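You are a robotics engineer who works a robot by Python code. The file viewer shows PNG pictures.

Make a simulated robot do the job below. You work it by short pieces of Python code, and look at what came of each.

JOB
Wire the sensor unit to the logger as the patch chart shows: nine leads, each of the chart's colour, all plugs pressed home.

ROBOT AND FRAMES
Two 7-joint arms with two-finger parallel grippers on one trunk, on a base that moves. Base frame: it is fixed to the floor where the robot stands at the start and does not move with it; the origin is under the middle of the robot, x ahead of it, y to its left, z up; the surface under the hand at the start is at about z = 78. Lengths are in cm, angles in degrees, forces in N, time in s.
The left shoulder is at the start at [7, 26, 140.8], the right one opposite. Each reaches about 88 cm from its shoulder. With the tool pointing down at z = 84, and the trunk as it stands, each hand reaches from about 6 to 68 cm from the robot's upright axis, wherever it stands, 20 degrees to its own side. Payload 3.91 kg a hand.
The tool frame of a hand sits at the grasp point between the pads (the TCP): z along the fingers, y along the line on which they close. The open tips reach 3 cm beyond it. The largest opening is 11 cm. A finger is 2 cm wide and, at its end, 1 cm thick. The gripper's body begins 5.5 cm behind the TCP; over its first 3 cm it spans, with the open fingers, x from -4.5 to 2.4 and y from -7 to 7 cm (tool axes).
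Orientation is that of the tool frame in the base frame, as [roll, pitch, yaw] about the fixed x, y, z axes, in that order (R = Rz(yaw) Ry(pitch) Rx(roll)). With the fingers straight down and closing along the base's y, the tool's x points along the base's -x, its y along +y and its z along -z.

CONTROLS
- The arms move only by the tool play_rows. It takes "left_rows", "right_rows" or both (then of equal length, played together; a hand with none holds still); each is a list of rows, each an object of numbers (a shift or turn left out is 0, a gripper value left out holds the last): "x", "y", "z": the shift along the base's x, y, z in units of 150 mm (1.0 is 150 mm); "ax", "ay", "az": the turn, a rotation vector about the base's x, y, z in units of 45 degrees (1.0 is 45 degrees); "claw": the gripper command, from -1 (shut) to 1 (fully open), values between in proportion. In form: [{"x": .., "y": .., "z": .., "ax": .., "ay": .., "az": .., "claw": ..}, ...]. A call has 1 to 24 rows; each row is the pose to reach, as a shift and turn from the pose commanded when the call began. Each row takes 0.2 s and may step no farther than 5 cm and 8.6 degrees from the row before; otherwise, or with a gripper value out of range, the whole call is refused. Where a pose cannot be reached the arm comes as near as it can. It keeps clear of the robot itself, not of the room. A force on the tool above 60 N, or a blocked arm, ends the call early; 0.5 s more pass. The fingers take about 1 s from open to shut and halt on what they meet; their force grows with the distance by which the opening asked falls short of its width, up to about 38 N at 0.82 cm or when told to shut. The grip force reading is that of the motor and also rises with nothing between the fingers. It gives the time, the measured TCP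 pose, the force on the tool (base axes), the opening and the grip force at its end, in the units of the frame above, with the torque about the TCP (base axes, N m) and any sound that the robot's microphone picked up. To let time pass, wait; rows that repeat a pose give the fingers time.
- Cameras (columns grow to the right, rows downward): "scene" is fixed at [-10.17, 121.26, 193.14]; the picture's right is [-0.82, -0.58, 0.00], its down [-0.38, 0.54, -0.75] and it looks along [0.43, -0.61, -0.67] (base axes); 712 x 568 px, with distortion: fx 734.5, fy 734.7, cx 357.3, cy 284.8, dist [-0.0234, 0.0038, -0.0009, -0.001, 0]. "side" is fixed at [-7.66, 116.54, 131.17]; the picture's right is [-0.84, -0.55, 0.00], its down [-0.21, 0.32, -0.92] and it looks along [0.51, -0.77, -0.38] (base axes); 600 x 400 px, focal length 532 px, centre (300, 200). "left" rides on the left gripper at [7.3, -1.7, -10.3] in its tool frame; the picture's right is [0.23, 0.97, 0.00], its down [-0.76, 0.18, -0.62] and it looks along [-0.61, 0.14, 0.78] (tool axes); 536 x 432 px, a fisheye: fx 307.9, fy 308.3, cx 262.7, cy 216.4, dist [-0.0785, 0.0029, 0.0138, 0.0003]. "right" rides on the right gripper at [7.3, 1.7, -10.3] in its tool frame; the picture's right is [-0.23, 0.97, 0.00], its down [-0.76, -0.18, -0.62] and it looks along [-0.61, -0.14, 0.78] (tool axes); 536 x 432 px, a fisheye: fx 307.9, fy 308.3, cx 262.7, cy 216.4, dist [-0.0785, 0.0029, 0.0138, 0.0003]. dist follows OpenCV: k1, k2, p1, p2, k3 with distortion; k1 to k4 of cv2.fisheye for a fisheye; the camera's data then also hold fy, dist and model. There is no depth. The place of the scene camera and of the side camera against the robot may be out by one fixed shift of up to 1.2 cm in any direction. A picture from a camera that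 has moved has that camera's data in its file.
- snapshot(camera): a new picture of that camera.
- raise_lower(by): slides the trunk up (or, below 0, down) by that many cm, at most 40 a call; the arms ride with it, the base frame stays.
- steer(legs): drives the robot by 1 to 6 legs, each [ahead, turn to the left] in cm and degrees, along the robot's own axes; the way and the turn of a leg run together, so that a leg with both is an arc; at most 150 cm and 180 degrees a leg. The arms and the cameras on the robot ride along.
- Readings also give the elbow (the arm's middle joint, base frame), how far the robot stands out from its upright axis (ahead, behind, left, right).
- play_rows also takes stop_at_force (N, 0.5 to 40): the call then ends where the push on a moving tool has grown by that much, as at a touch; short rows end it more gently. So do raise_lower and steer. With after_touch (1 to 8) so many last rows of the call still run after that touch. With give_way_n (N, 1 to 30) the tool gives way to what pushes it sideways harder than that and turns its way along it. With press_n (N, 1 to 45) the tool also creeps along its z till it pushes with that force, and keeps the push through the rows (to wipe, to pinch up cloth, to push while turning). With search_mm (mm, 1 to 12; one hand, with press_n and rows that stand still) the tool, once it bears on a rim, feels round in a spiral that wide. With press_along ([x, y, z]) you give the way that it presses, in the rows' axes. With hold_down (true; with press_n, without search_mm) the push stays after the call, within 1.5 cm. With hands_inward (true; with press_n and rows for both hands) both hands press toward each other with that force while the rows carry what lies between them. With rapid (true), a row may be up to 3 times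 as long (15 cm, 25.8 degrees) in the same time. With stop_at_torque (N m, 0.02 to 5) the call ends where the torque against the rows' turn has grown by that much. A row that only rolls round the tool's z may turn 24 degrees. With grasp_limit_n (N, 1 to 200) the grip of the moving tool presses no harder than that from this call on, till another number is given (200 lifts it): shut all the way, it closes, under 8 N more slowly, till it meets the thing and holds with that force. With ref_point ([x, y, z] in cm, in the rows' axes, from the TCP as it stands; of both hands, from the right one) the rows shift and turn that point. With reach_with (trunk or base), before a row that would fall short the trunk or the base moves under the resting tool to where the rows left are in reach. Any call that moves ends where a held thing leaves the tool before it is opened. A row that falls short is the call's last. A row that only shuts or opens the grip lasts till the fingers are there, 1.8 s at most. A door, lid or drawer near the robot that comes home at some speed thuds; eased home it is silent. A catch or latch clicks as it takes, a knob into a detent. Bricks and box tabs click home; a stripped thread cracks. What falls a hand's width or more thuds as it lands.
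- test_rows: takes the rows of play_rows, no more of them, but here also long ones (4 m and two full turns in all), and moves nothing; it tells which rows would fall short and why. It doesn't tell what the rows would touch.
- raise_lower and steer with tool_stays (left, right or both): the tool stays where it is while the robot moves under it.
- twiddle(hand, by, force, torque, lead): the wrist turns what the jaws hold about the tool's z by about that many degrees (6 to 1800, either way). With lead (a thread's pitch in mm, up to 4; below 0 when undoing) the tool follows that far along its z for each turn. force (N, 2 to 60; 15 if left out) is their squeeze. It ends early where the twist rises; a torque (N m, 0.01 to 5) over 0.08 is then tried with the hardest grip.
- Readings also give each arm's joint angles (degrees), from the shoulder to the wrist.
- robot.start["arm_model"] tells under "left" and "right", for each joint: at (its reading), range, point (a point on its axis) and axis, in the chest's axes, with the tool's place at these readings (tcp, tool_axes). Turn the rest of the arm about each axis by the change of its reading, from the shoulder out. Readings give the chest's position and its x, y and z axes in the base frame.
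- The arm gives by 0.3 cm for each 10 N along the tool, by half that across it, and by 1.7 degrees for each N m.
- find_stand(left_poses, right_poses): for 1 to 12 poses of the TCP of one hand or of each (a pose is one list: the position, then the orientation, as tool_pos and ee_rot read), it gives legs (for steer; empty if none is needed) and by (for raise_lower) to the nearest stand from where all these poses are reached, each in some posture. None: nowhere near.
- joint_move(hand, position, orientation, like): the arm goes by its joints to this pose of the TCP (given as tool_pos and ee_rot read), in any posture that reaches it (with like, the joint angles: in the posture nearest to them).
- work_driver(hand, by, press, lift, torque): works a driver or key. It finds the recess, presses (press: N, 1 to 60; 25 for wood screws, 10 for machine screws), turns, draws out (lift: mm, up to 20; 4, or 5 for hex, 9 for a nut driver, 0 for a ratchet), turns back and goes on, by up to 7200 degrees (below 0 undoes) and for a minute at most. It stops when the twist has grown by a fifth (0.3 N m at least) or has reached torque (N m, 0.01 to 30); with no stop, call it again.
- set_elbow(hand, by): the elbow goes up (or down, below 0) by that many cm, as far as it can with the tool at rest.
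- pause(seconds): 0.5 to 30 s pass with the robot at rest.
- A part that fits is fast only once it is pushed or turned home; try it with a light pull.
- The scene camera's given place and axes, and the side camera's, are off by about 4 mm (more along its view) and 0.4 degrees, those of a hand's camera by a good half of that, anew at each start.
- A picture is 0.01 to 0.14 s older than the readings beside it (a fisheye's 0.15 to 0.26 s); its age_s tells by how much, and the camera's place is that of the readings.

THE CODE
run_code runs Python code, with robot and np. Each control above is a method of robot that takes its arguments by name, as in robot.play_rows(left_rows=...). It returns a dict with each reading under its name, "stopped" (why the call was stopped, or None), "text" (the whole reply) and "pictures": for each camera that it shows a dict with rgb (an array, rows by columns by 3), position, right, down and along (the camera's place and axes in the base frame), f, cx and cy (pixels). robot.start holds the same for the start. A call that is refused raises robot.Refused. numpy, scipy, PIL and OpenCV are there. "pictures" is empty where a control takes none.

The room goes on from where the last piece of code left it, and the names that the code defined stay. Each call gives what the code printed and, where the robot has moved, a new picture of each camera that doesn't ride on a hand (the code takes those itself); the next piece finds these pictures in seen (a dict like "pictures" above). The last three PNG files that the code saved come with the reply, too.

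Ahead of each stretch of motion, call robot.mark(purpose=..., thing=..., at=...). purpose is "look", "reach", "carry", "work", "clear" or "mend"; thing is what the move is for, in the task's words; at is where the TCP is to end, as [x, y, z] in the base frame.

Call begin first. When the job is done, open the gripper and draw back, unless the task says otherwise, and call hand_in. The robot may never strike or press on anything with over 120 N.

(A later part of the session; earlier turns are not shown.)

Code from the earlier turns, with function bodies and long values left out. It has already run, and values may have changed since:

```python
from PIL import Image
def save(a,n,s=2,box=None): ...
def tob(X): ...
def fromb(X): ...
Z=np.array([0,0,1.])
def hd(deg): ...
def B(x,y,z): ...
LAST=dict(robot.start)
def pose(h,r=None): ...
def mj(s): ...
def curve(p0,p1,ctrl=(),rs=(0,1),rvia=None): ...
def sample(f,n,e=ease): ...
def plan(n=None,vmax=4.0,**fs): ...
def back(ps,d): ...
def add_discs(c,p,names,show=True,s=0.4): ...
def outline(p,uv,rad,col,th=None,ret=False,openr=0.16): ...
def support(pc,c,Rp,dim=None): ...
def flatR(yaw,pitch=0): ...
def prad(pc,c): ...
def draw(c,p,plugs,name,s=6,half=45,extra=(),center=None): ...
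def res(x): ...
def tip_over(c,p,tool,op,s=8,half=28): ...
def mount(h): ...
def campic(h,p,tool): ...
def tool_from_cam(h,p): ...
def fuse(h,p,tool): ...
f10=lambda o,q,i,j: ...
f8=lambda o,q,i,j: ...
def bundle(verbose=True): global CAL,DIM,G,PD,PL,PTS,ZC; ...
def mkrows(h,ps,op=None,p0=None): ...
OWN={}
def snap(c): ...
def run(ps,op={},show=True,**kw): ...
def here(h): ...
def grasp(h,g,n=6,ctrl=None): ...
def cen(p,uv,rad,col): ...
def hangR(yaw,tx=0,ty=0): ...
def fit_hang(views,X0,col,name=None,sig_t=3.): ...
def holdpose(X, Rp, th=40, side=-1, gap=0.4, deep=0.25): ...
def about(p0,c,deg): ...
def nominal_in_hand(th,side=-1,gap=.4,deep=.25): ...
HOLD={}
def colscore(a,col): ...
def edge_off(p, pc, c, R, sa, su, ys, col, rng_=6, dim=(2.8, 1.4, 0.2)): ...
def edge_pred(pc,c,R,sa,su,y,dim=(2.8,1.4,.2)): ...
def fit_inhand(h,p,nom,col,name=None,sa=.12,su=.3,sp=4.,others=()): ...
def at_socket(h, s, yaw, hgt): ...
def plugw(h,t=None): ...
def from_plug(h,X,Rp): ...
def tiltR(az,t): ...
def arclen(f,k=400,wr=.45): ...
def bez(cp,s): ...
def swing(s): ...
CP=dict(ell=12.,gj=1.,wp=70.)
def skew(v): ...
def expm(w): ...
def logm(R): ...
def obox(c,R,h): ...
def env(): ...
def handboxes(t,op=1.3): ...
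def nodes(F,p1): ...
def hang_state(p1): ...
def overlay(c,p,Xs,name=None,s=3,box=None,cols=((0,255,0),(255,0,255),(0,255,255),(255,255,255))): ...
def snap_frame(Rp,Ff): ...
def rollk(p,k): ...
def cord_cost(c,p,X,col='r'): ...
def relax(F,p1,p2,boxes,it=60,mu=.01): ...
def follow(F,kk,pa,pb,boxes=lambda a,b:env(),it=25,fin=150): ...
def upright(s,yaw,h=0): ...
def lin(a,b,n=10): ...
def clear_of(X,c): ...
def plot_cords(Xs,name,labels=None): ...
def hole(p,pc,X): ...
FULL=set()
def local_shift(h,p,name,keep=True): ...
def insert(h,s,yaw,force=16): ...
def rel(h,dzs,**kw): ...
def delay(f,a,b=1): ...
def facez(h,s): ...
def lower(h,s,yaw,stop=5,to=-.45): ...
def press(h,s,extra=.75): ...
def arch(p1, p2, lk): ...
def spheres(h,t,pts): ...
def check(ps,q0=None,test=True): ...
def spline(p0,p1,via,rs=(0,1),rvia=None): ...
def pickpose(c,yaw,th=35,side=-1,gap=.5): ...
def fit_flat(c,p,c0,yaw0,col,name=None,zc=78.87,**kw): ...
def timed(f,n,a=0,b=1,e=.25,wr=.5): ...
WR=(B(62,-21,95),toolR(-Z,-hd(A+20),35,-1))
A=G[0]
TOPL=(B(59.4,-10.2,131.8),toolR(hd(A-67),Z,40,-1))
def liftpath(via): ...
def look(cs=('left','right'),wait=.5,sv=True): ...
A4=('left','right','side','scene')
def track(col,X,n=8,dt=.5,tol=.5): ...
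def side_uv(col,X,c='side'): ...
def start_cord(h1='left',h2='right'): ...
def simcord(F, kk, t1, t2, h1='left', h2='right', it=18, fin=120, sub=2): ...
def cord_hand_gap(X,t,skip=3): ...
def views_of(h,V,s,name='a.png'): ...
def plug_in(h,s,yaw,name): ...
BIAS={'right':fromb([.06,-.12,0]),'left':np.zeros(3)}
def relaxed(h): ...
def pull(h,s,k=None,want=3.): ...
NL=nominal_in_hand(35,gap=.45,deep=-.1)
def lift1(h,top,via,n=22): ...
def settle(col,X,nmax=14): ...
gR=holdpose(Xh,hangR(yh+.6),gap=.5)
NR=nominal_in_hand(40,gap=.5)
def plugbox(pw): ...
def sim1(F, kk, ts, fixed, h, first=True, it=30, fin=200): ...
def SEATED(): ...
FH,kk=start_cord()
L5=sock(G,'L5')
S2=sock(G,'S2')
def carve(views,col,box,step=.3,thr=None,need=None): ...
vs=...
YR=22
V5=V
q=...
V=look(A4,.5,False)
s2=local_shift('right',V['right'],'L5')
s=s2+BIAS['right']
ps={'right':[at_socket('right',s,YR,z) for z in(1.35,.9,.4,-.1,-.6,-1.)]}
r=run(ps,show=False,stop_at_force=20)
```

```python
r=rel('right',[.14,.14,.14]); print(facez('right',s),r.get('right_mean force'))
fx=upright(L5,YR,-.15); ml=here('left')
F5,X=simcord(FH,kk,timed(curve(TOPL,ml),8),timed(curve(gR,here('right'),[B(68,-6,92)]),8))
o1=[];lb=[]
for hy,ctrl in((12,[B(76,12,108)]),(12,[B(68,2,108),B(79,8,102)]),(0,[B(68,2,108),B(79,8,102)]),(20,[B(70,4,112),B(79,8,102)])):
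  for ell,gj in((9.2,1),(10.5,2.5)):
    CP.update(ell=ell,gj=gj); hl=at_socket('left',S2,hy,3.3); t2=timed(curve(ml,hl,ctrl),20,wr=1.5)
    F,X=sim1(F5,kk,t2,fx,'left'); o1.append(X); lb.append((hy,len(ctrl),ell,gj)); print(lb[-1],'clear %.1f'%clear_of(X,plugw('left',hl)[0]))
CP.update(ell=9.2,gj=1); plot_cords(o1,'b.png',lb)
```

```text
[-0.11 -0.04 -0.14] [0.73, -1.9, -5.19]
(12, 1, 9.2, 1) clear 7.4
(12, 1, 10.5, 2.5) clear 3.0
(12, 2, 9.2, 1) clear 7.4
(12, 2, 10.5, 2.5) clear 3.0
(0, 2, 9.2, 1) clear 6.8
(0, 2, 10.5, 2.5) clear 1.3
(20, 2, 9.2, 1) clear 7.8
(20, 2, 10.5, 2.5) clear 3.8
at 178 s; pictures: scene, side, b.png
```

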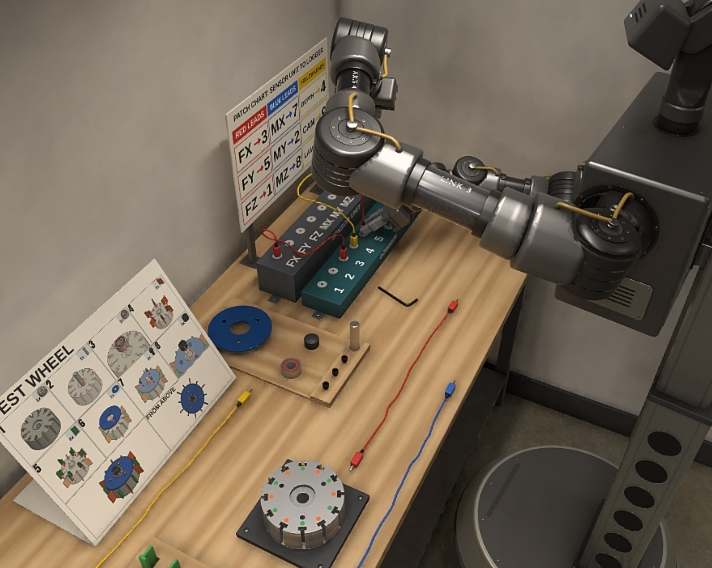

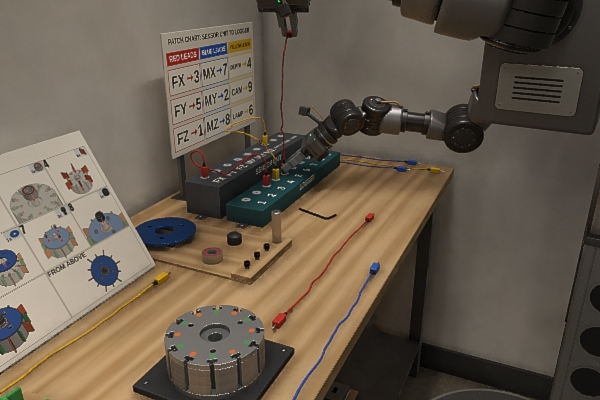

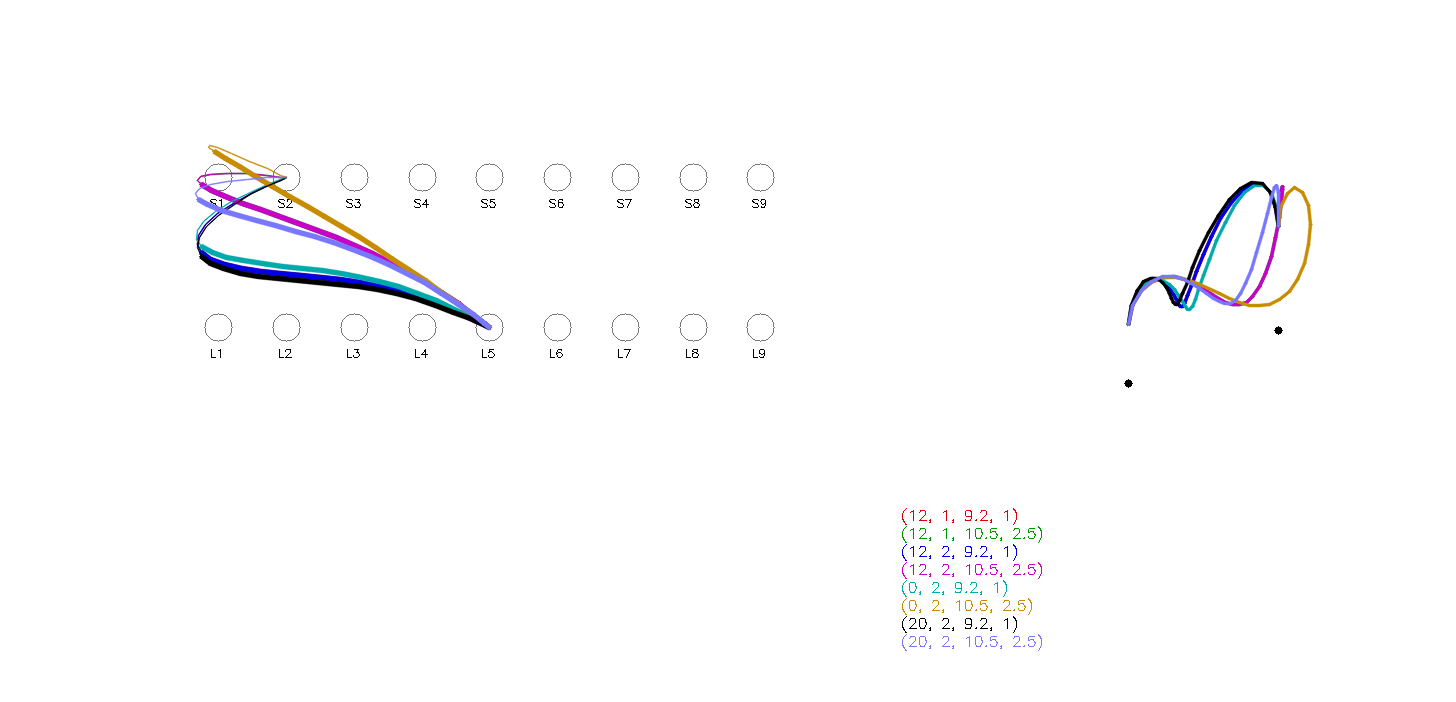

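```python
YL=17; hl=at_socket('left',S2,YL,3.5); p0=relaxed('right'); n=22
ps={'right':[p0,p0]+timed(spline(p0,WR,[back(p0,6)[0]+Z*1.2],rs=(.2,1)),n,0,.5),'left':timed(curve(here('left'),hl,[B(68,3,111),B(79,9,103)]),24,0,1,e=.2,wr=1.5)}
if check(ps):
    robot.mark(purpose='carry',thing='red lead to FY',at=at_socket('left',S2,YL,0)[0].tolist())
    run(ps,{'right':[None]+[2.7]*6+list(np.linspace(2.7,4.2,n-5))}); V=look(A4,.8)
    HOLD['left']=fit_inhand('left',V['left'],NL,'r',sa=.2,su=.1,sp=.5); s=local_shift('left',V['left'],'S2'); views_of('left',V,s)
```

```text
sim left 24 q [  85.  -20. -147.   39.  -53.  -18.    9.] err 0.0 marg 0 elb [ 47.  18. 122.] wall 44 chart 9 low 97
sim right 24 q [  20.   23.   -2.  105.  -61.  -44. -126.] err 0.0 marg 23 elb [ 22. -32.  96.] wall 8 chart 20 low 88
arm gap 14.2 at row 5
test: every row is in reach steps True
t 183.3 stopped None chest [  4.25  10.74 127.52]
  right posB [ 61.85 -20.85  94.94] rot [-179.8, -55.4, 28.3] F [-0.3, -0.7, -0.7] open 4.67 gf 0.0 q [  20.   24.   -3.  105.  -60.  -44. -126.] elbB [ 22. -32.  96.]
  left posB [79.74  9.47 93.21] rot [-179.9, -54.7, 25.0] F [0.4, 0.1, 0.4] open 1.3 gf 38.3 q [  82.  -14. -126.   40.  -55.  -34.   -7.] elbB [ 48.  21. 121.]
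  extra {"left joints allow a turn about the tool's z of": [180.0, -330.0], "right joints allow a turn about the tool's z of": [310.0, -60.0]}
inhand left da,du,pitch [ 0.04 -0.01  0.08] res px [-0.3 -0.3  0.3  0.6  1.4 -0.3 -0.1  0.2 -0.1] [-1, -1, -1, -1, 1, 1, 1, 1, 1]
local S2 [-0.13  0.05 -0.05] [('L9', [0.3, -0.3]), ('S2', [-0.1, -0.0]), ('S4', [0.6, -0.0]), ('S6', [0.2, -0.2]), ('S8', [0.1, -0.2]), ('S9', [0.1, -0.3])]
at 184 s; pictures: scene, side, l.png, r.png, a.png
```

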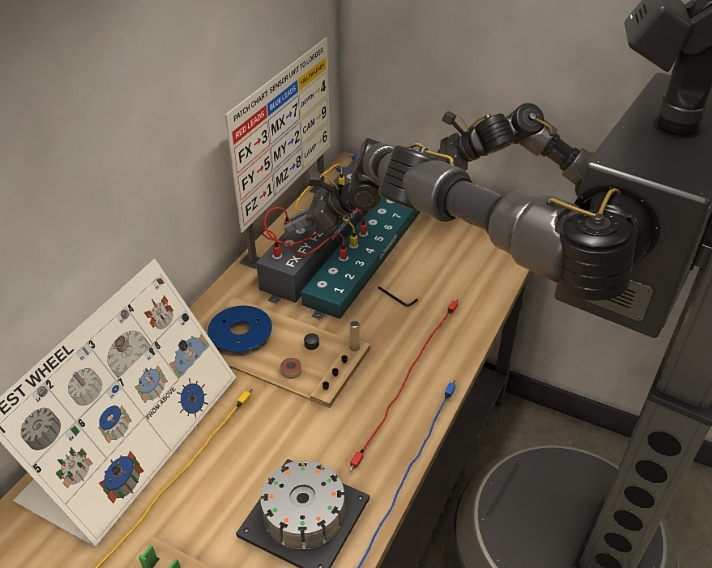

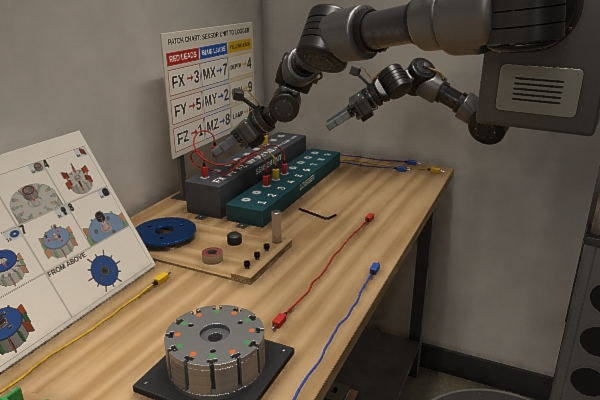

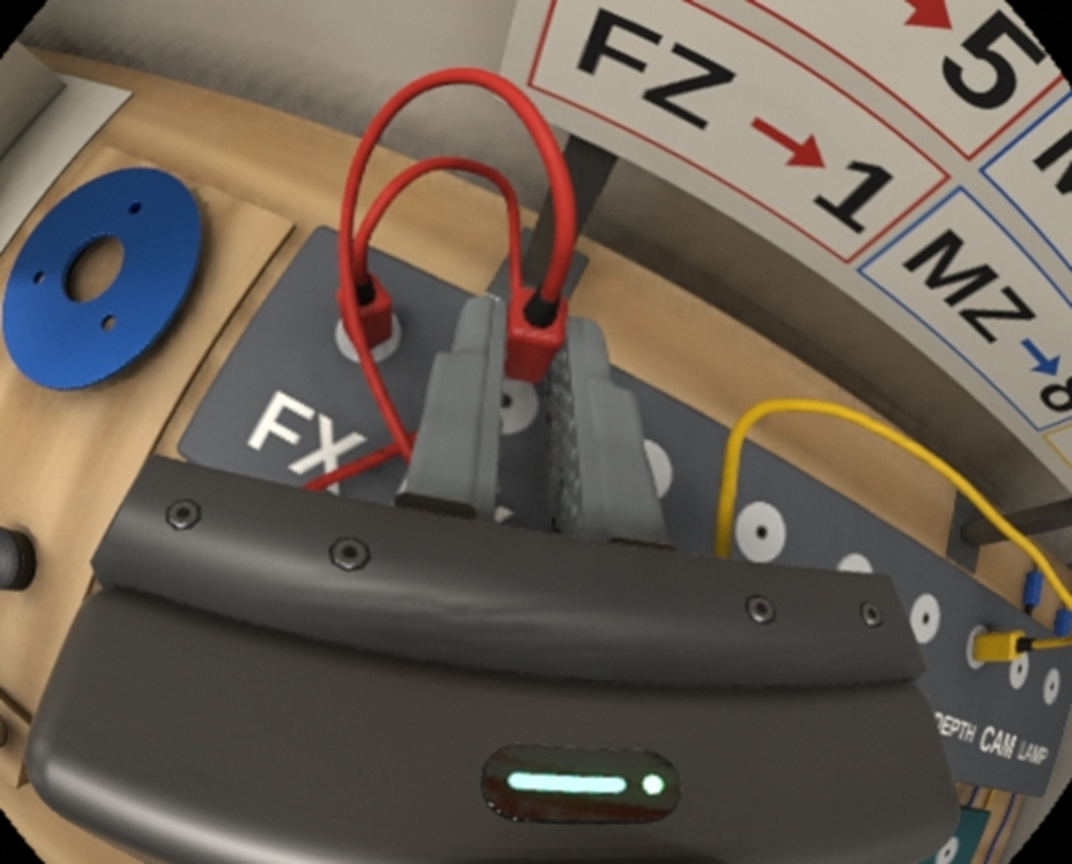

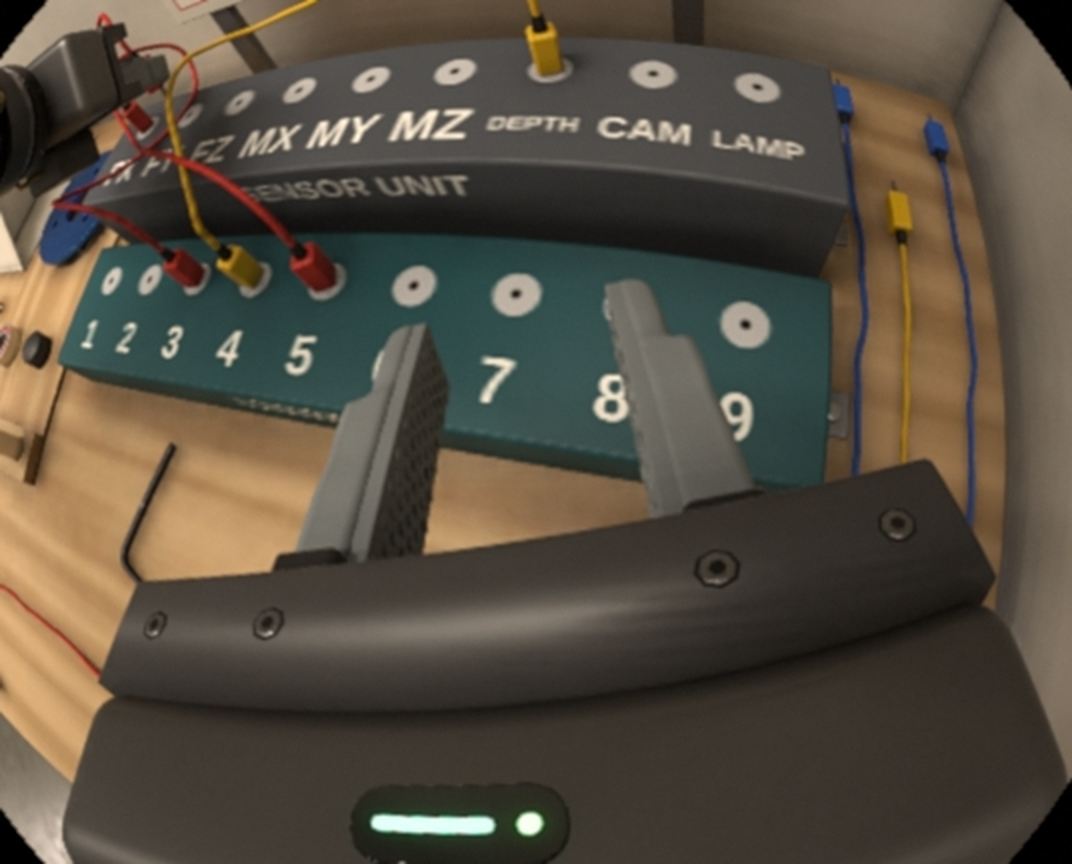

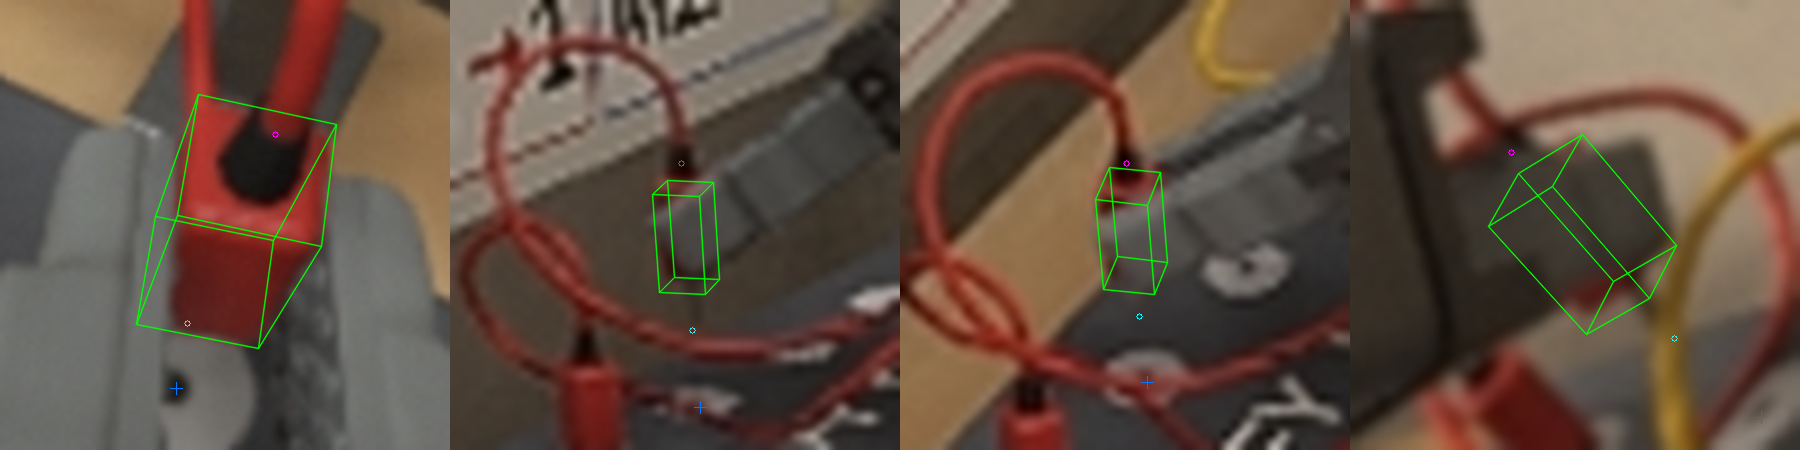

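```python
V2={c:snap(c) for c in ('left','right','side','scene')}
save(V2['left']['rgb'],'l.png')
views_of('left',V2,s)
save(V2['scene']['rgb'],'sc.png')
```

```text
at 184 s; pictures: l.png, a.png, sc.png
```

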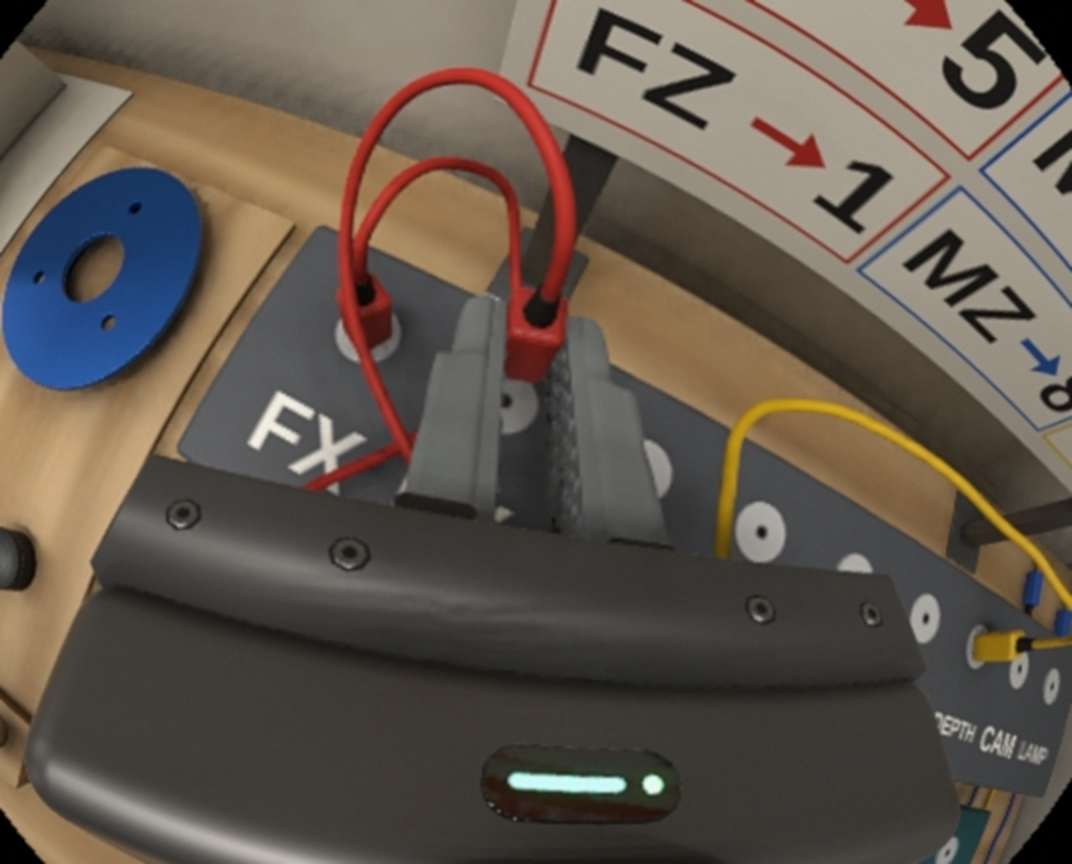

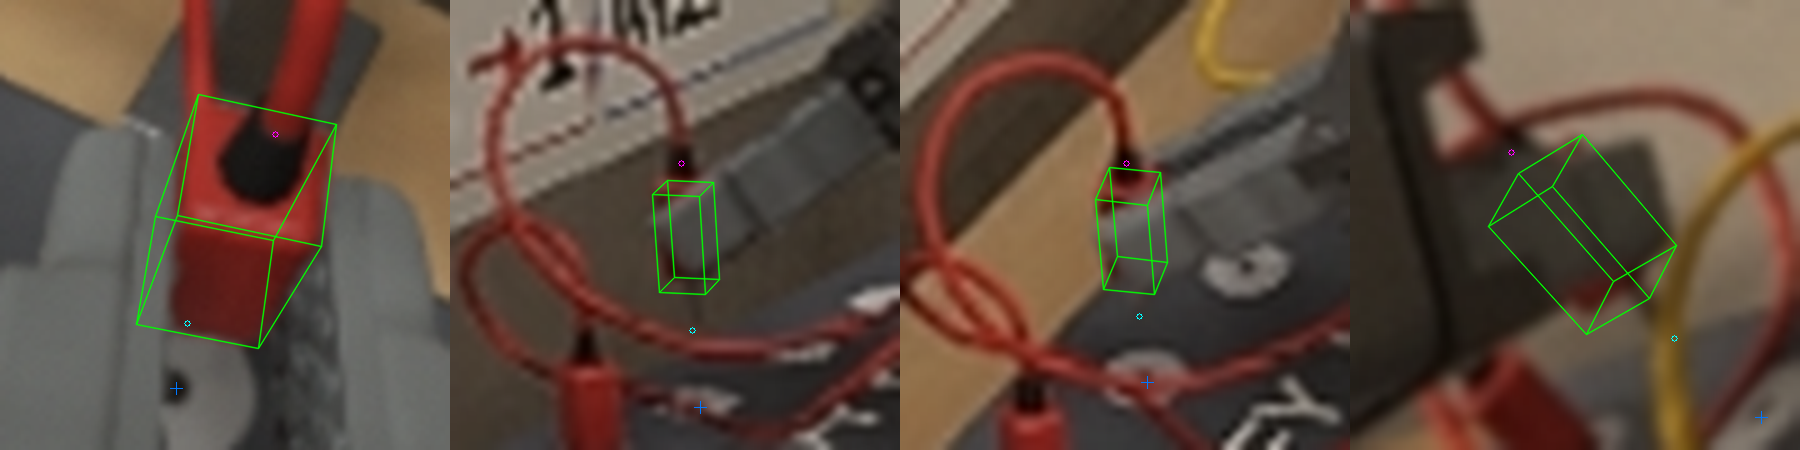

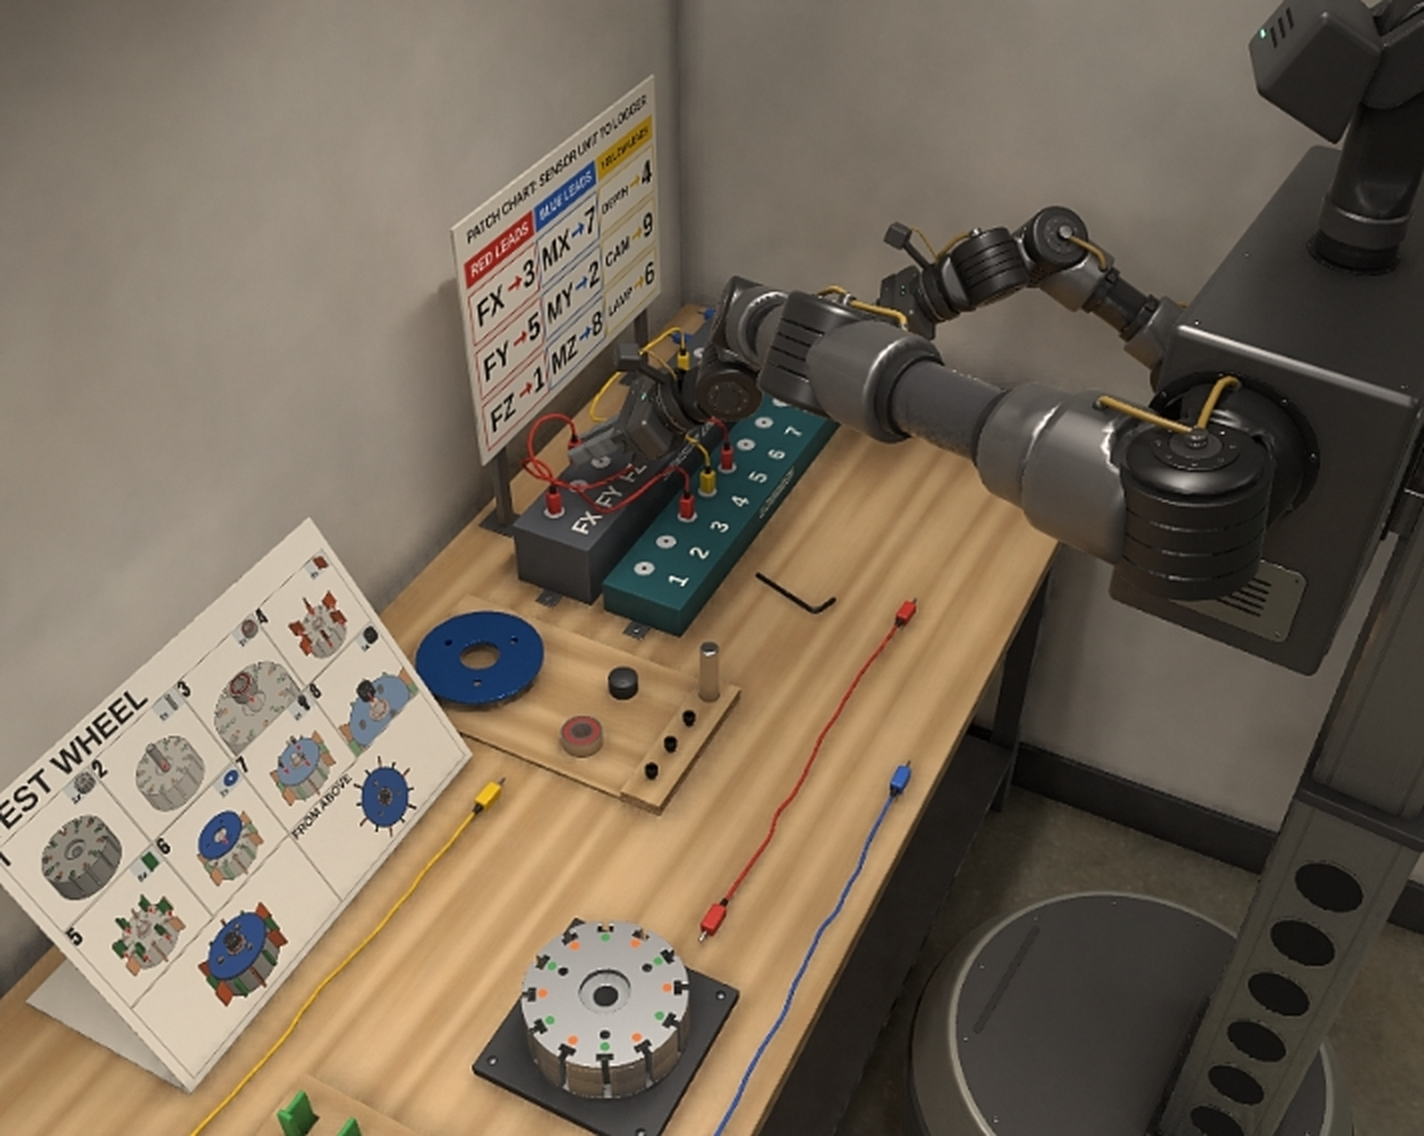

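```python
ims=[]
for c,sc,hf in (('side',14,32),('scene',14,32)):
    ims.append(draw(c,V2[c],[plugw('left')],None,sc,hf,[s],center=s))
Image.fromarray(np.hstack(ims)).save('a.png')
Image.fromarray(np.hstack([draw('left',V2['left'],[plugw('left')],None,6,75,[s],center=s),draw('right',V2['right'],[plugw('left')],None,10,45,[s],center=s)])).save('b.png')
print(tob(s),facez('left',s),LAST['left_contact_force'])
```

```text
[82.19 10.01 86.49] [-0.07  0.23  3.67] [-0.1, -0.1, -0.3]
at 184 s; pictures: a.png, b.png
```

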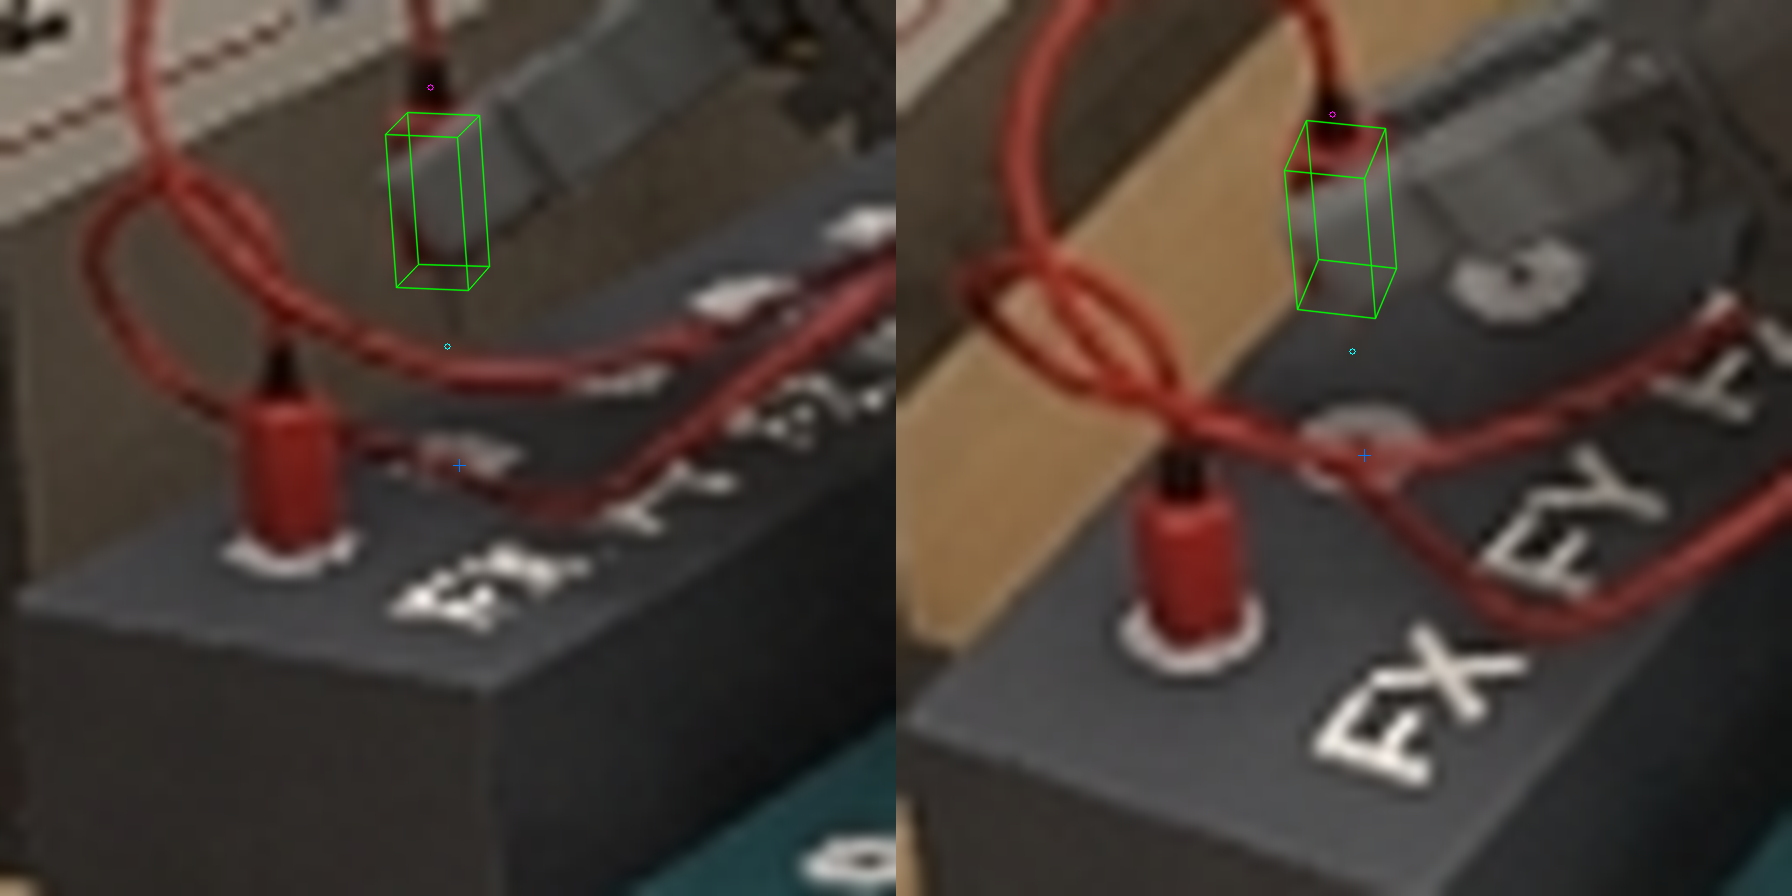

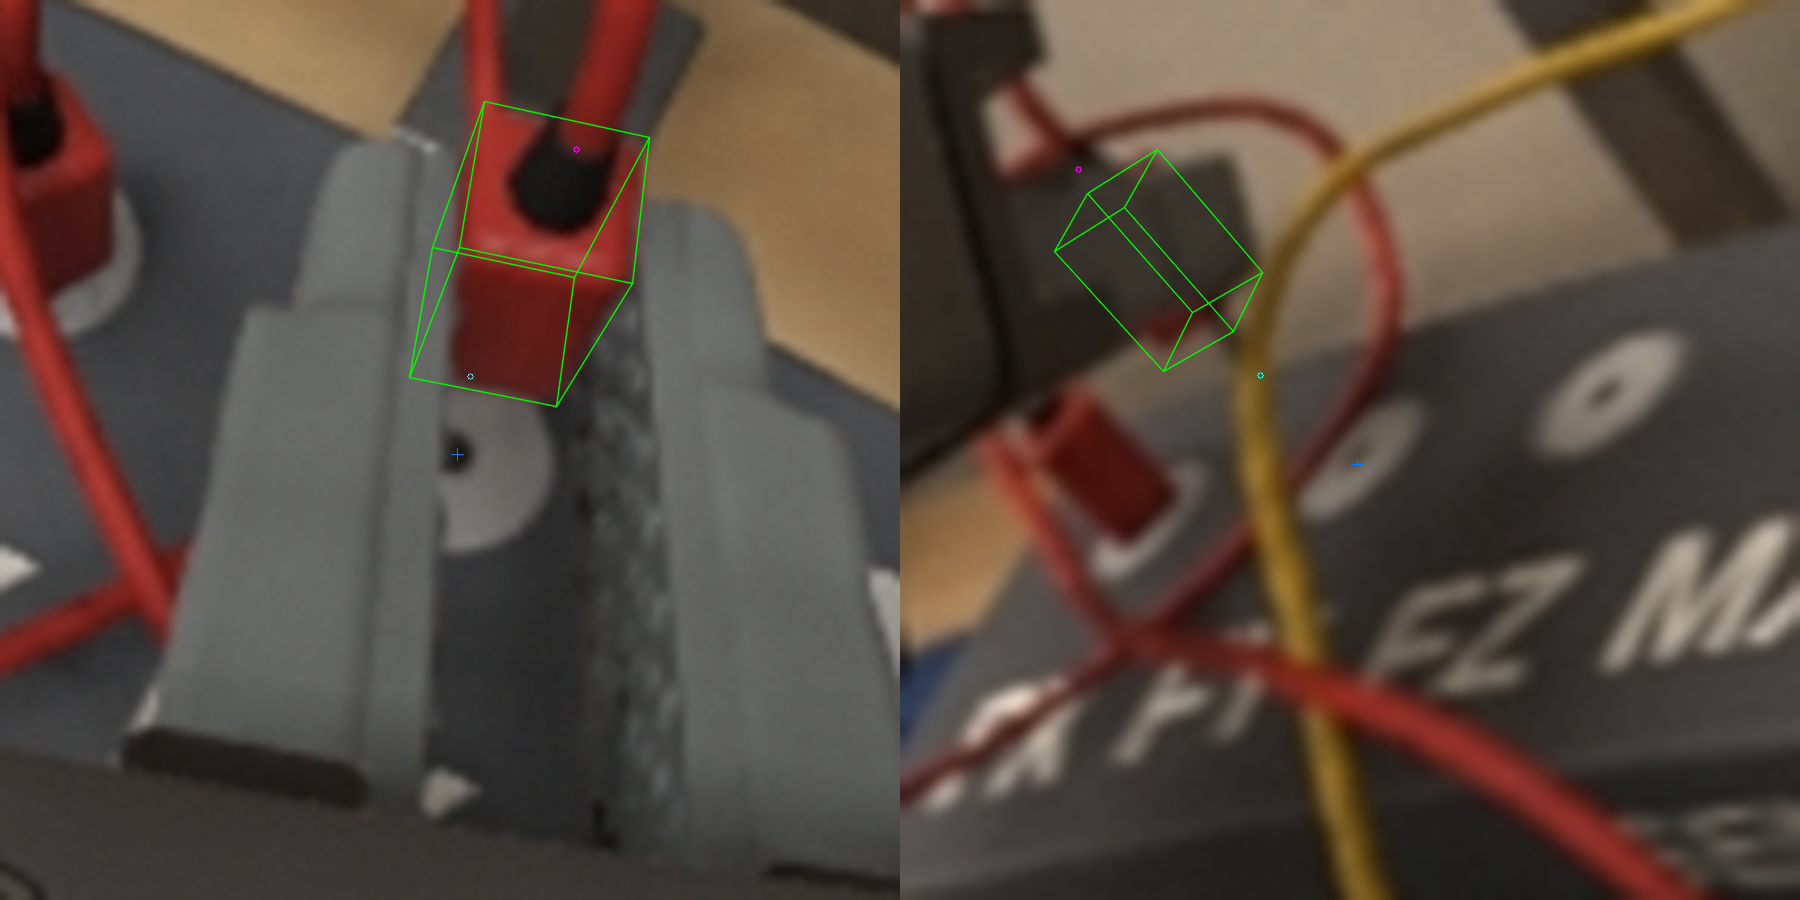

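```python
robot.mark(purpose='carry',thing='red lead plug to sensor socket FY',at=at_socket('left',s,YL,1.9)[0].tolist())
dd=hd(A+82)
P=lambda d,z:at_socket('left',s+dd*d,YL,z)
ps=sample(curve(here('left'),P(-.05,1.9)),3,lambda s:s)+[P(0,1.5),P(.3,1.40),P(.8,1.38),P(1.3,1.34),P(1.8,1.33),P(1.85,1.36),P(1.3,1.6),P(.5,1.85),P(0,1.9)]
r=run({'left':ps},stop_at_force=4)
print(r['stopped'],facez('left',s))
V=look(A4)
Image.fromarray(np.hstack([draw('left',V['left'],[plugw('left')],None,6,75,[s],center=s),draw('right',V['right'],[plugw('left')],None,10,45,[s],center=s)])).save('b.png')
Image.fromarray(np.hstack([draw(c,V[c],[plugw('left')],None,14,32,[s],center=s) for c in('side','scene')])).save('a.png')
```

```text
t 187.4 stopped None chest [  4.33  10.82 127.89]
  left posB [80.05  9.14 91.39] rot [-180.0, -54.7, 25.4] F [0.5, 0.3, -0.2] open 1.3 gf 38.2 q [  77.  -14. -119.   33.  -51.  -39.  -16.] elbB [ 47.  21. 118.]
  extra {"left joints allow a turn about the tool's z of": [170.0, -310.0]}
None [ 0.18 -0.16  1.86]
at 188 s; pictures: scene, side, r.png, b.png, a.png
```

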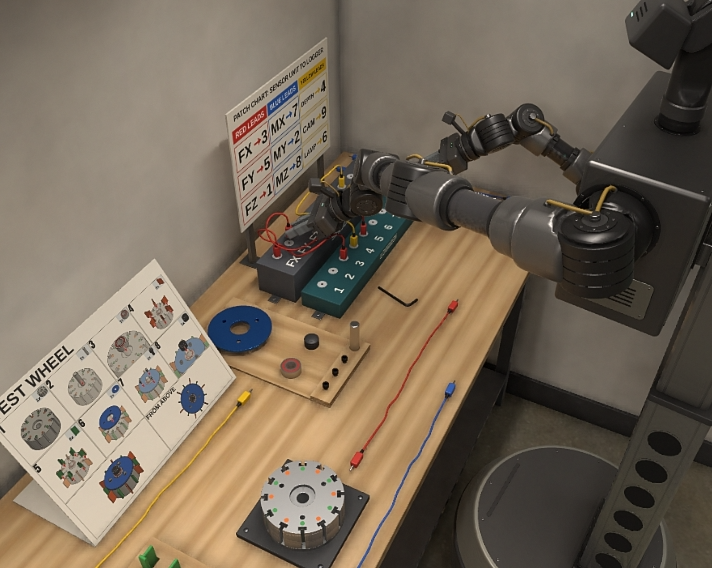

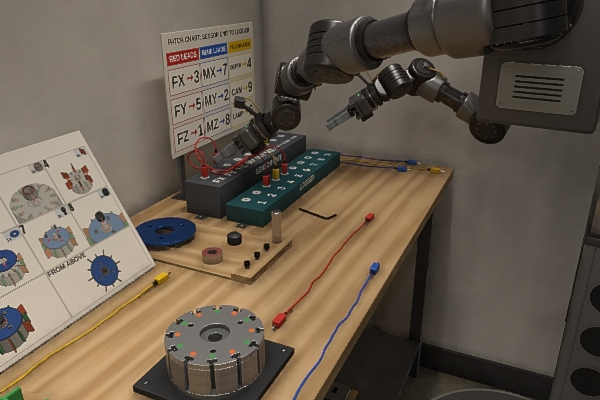

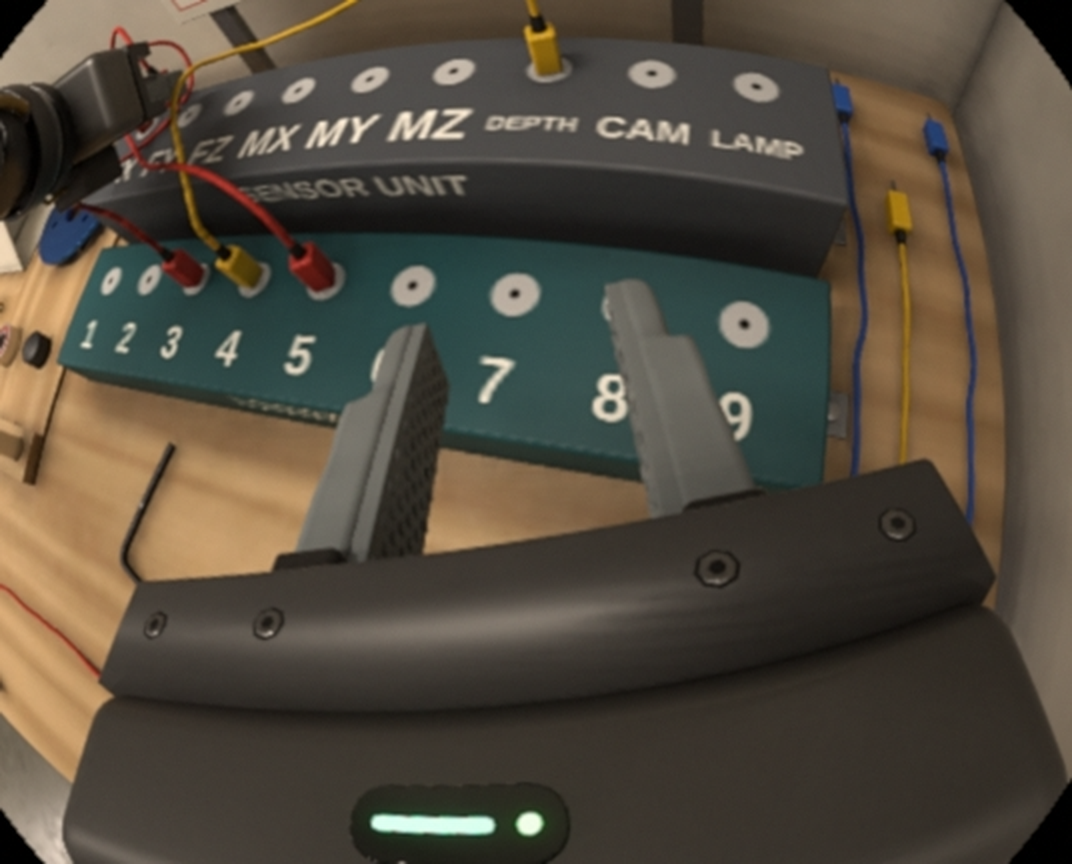

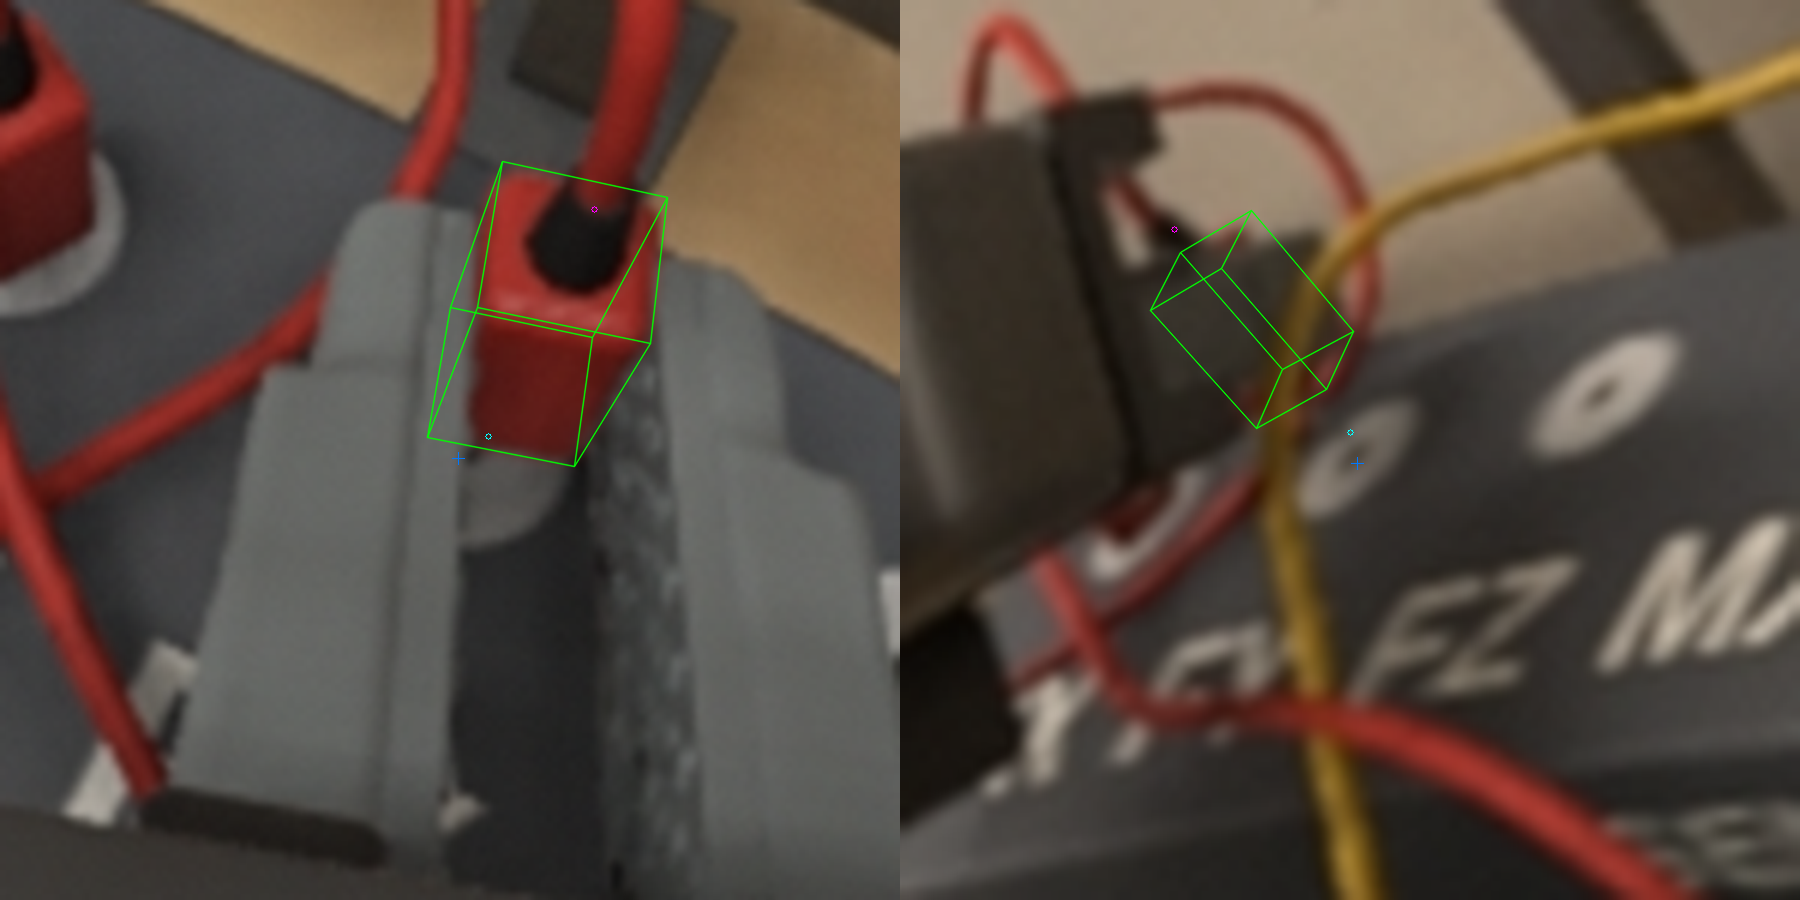

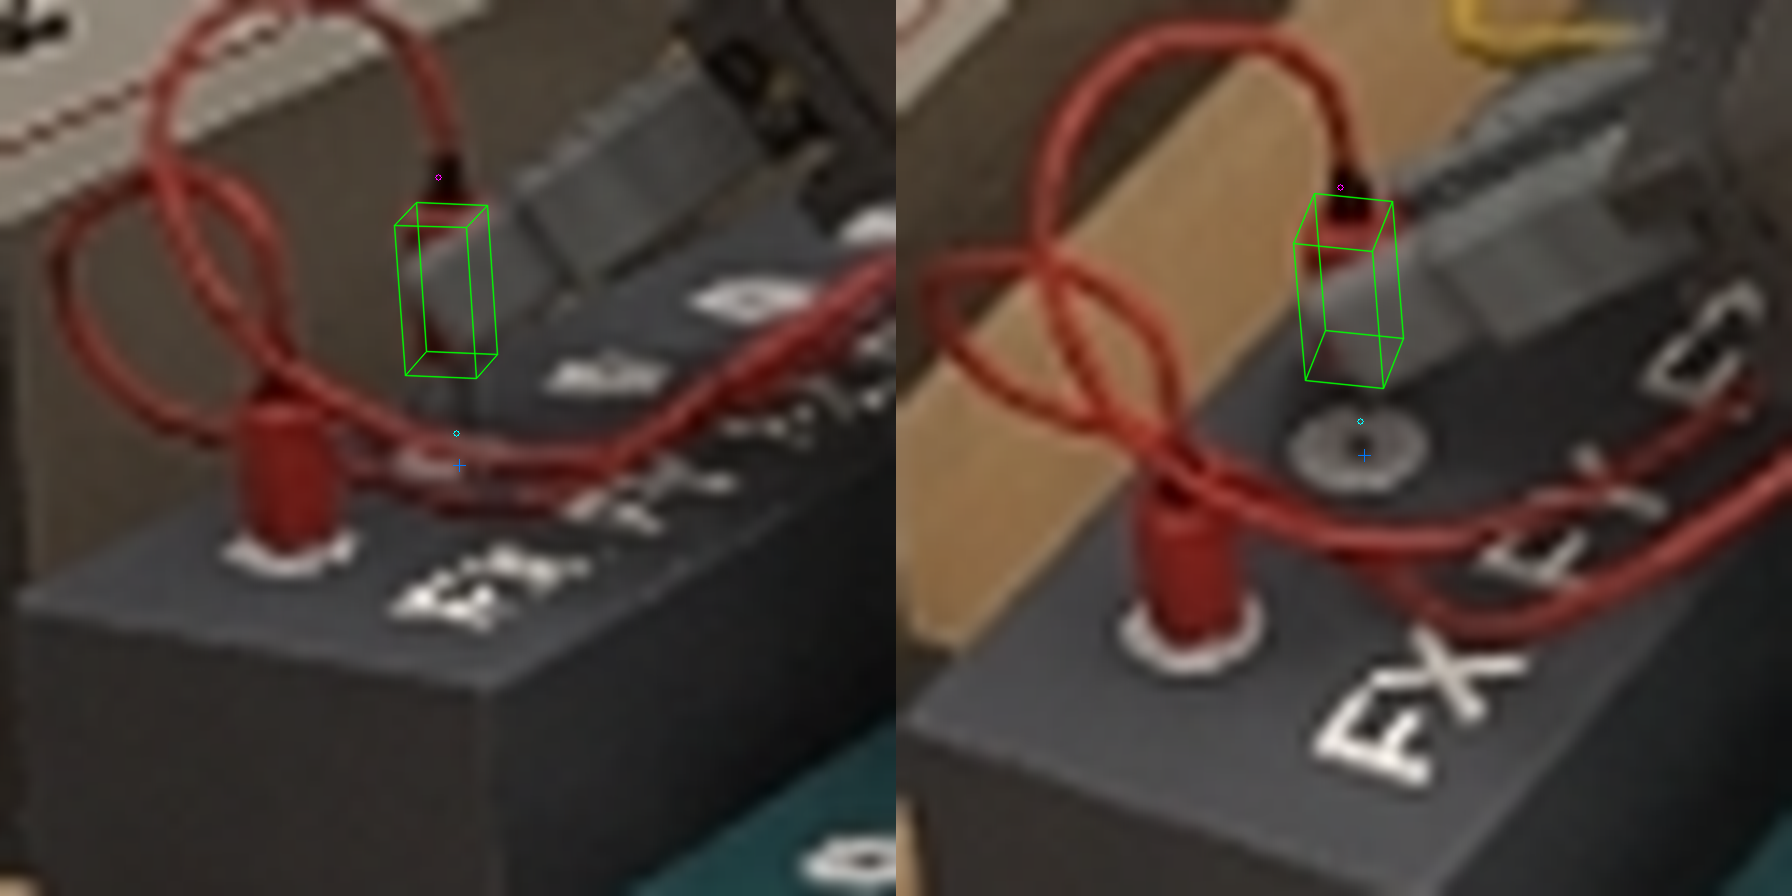

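```python
s_old=s.copy()
s=local_shift('left',V['left'],'S2'); print(tob(s),tob(s_old),facez('left',s))
print(fit_inhand('left',V['left'],NL,'r',sp=.5,sa=.2,su=.1)[0],HOLD['left'][0])
print(OWN.get('left')[0]-pose('left')[0])
```

```text
local S2 [0.01 0.09 0.02] [('S3', [0.1, 0.2]), ('S4', [0.0, -0.0]), ('S6', [-0.3, -0.4]), ('S8', [-0.4, -0.5])]
[82.34 10.04 86.56] [82.19 10.01 86.49] [ 0.01 -0.2   1.78]
inhand left da,du,pitch [ 0.06 -0.02  0.11] res px [ 0.2  0.  -1.5  0.7  2.7 -0.3 -0.1  0.1 -0.1] [-1, -1, -1, -1, 1, 1, 1, 1, 1]
[0.06 0.   2.95] [0.07 0.   2.94]
[-0.04  0.    0.02]
at 188 s; pictures: none, as the robot has not moved
```

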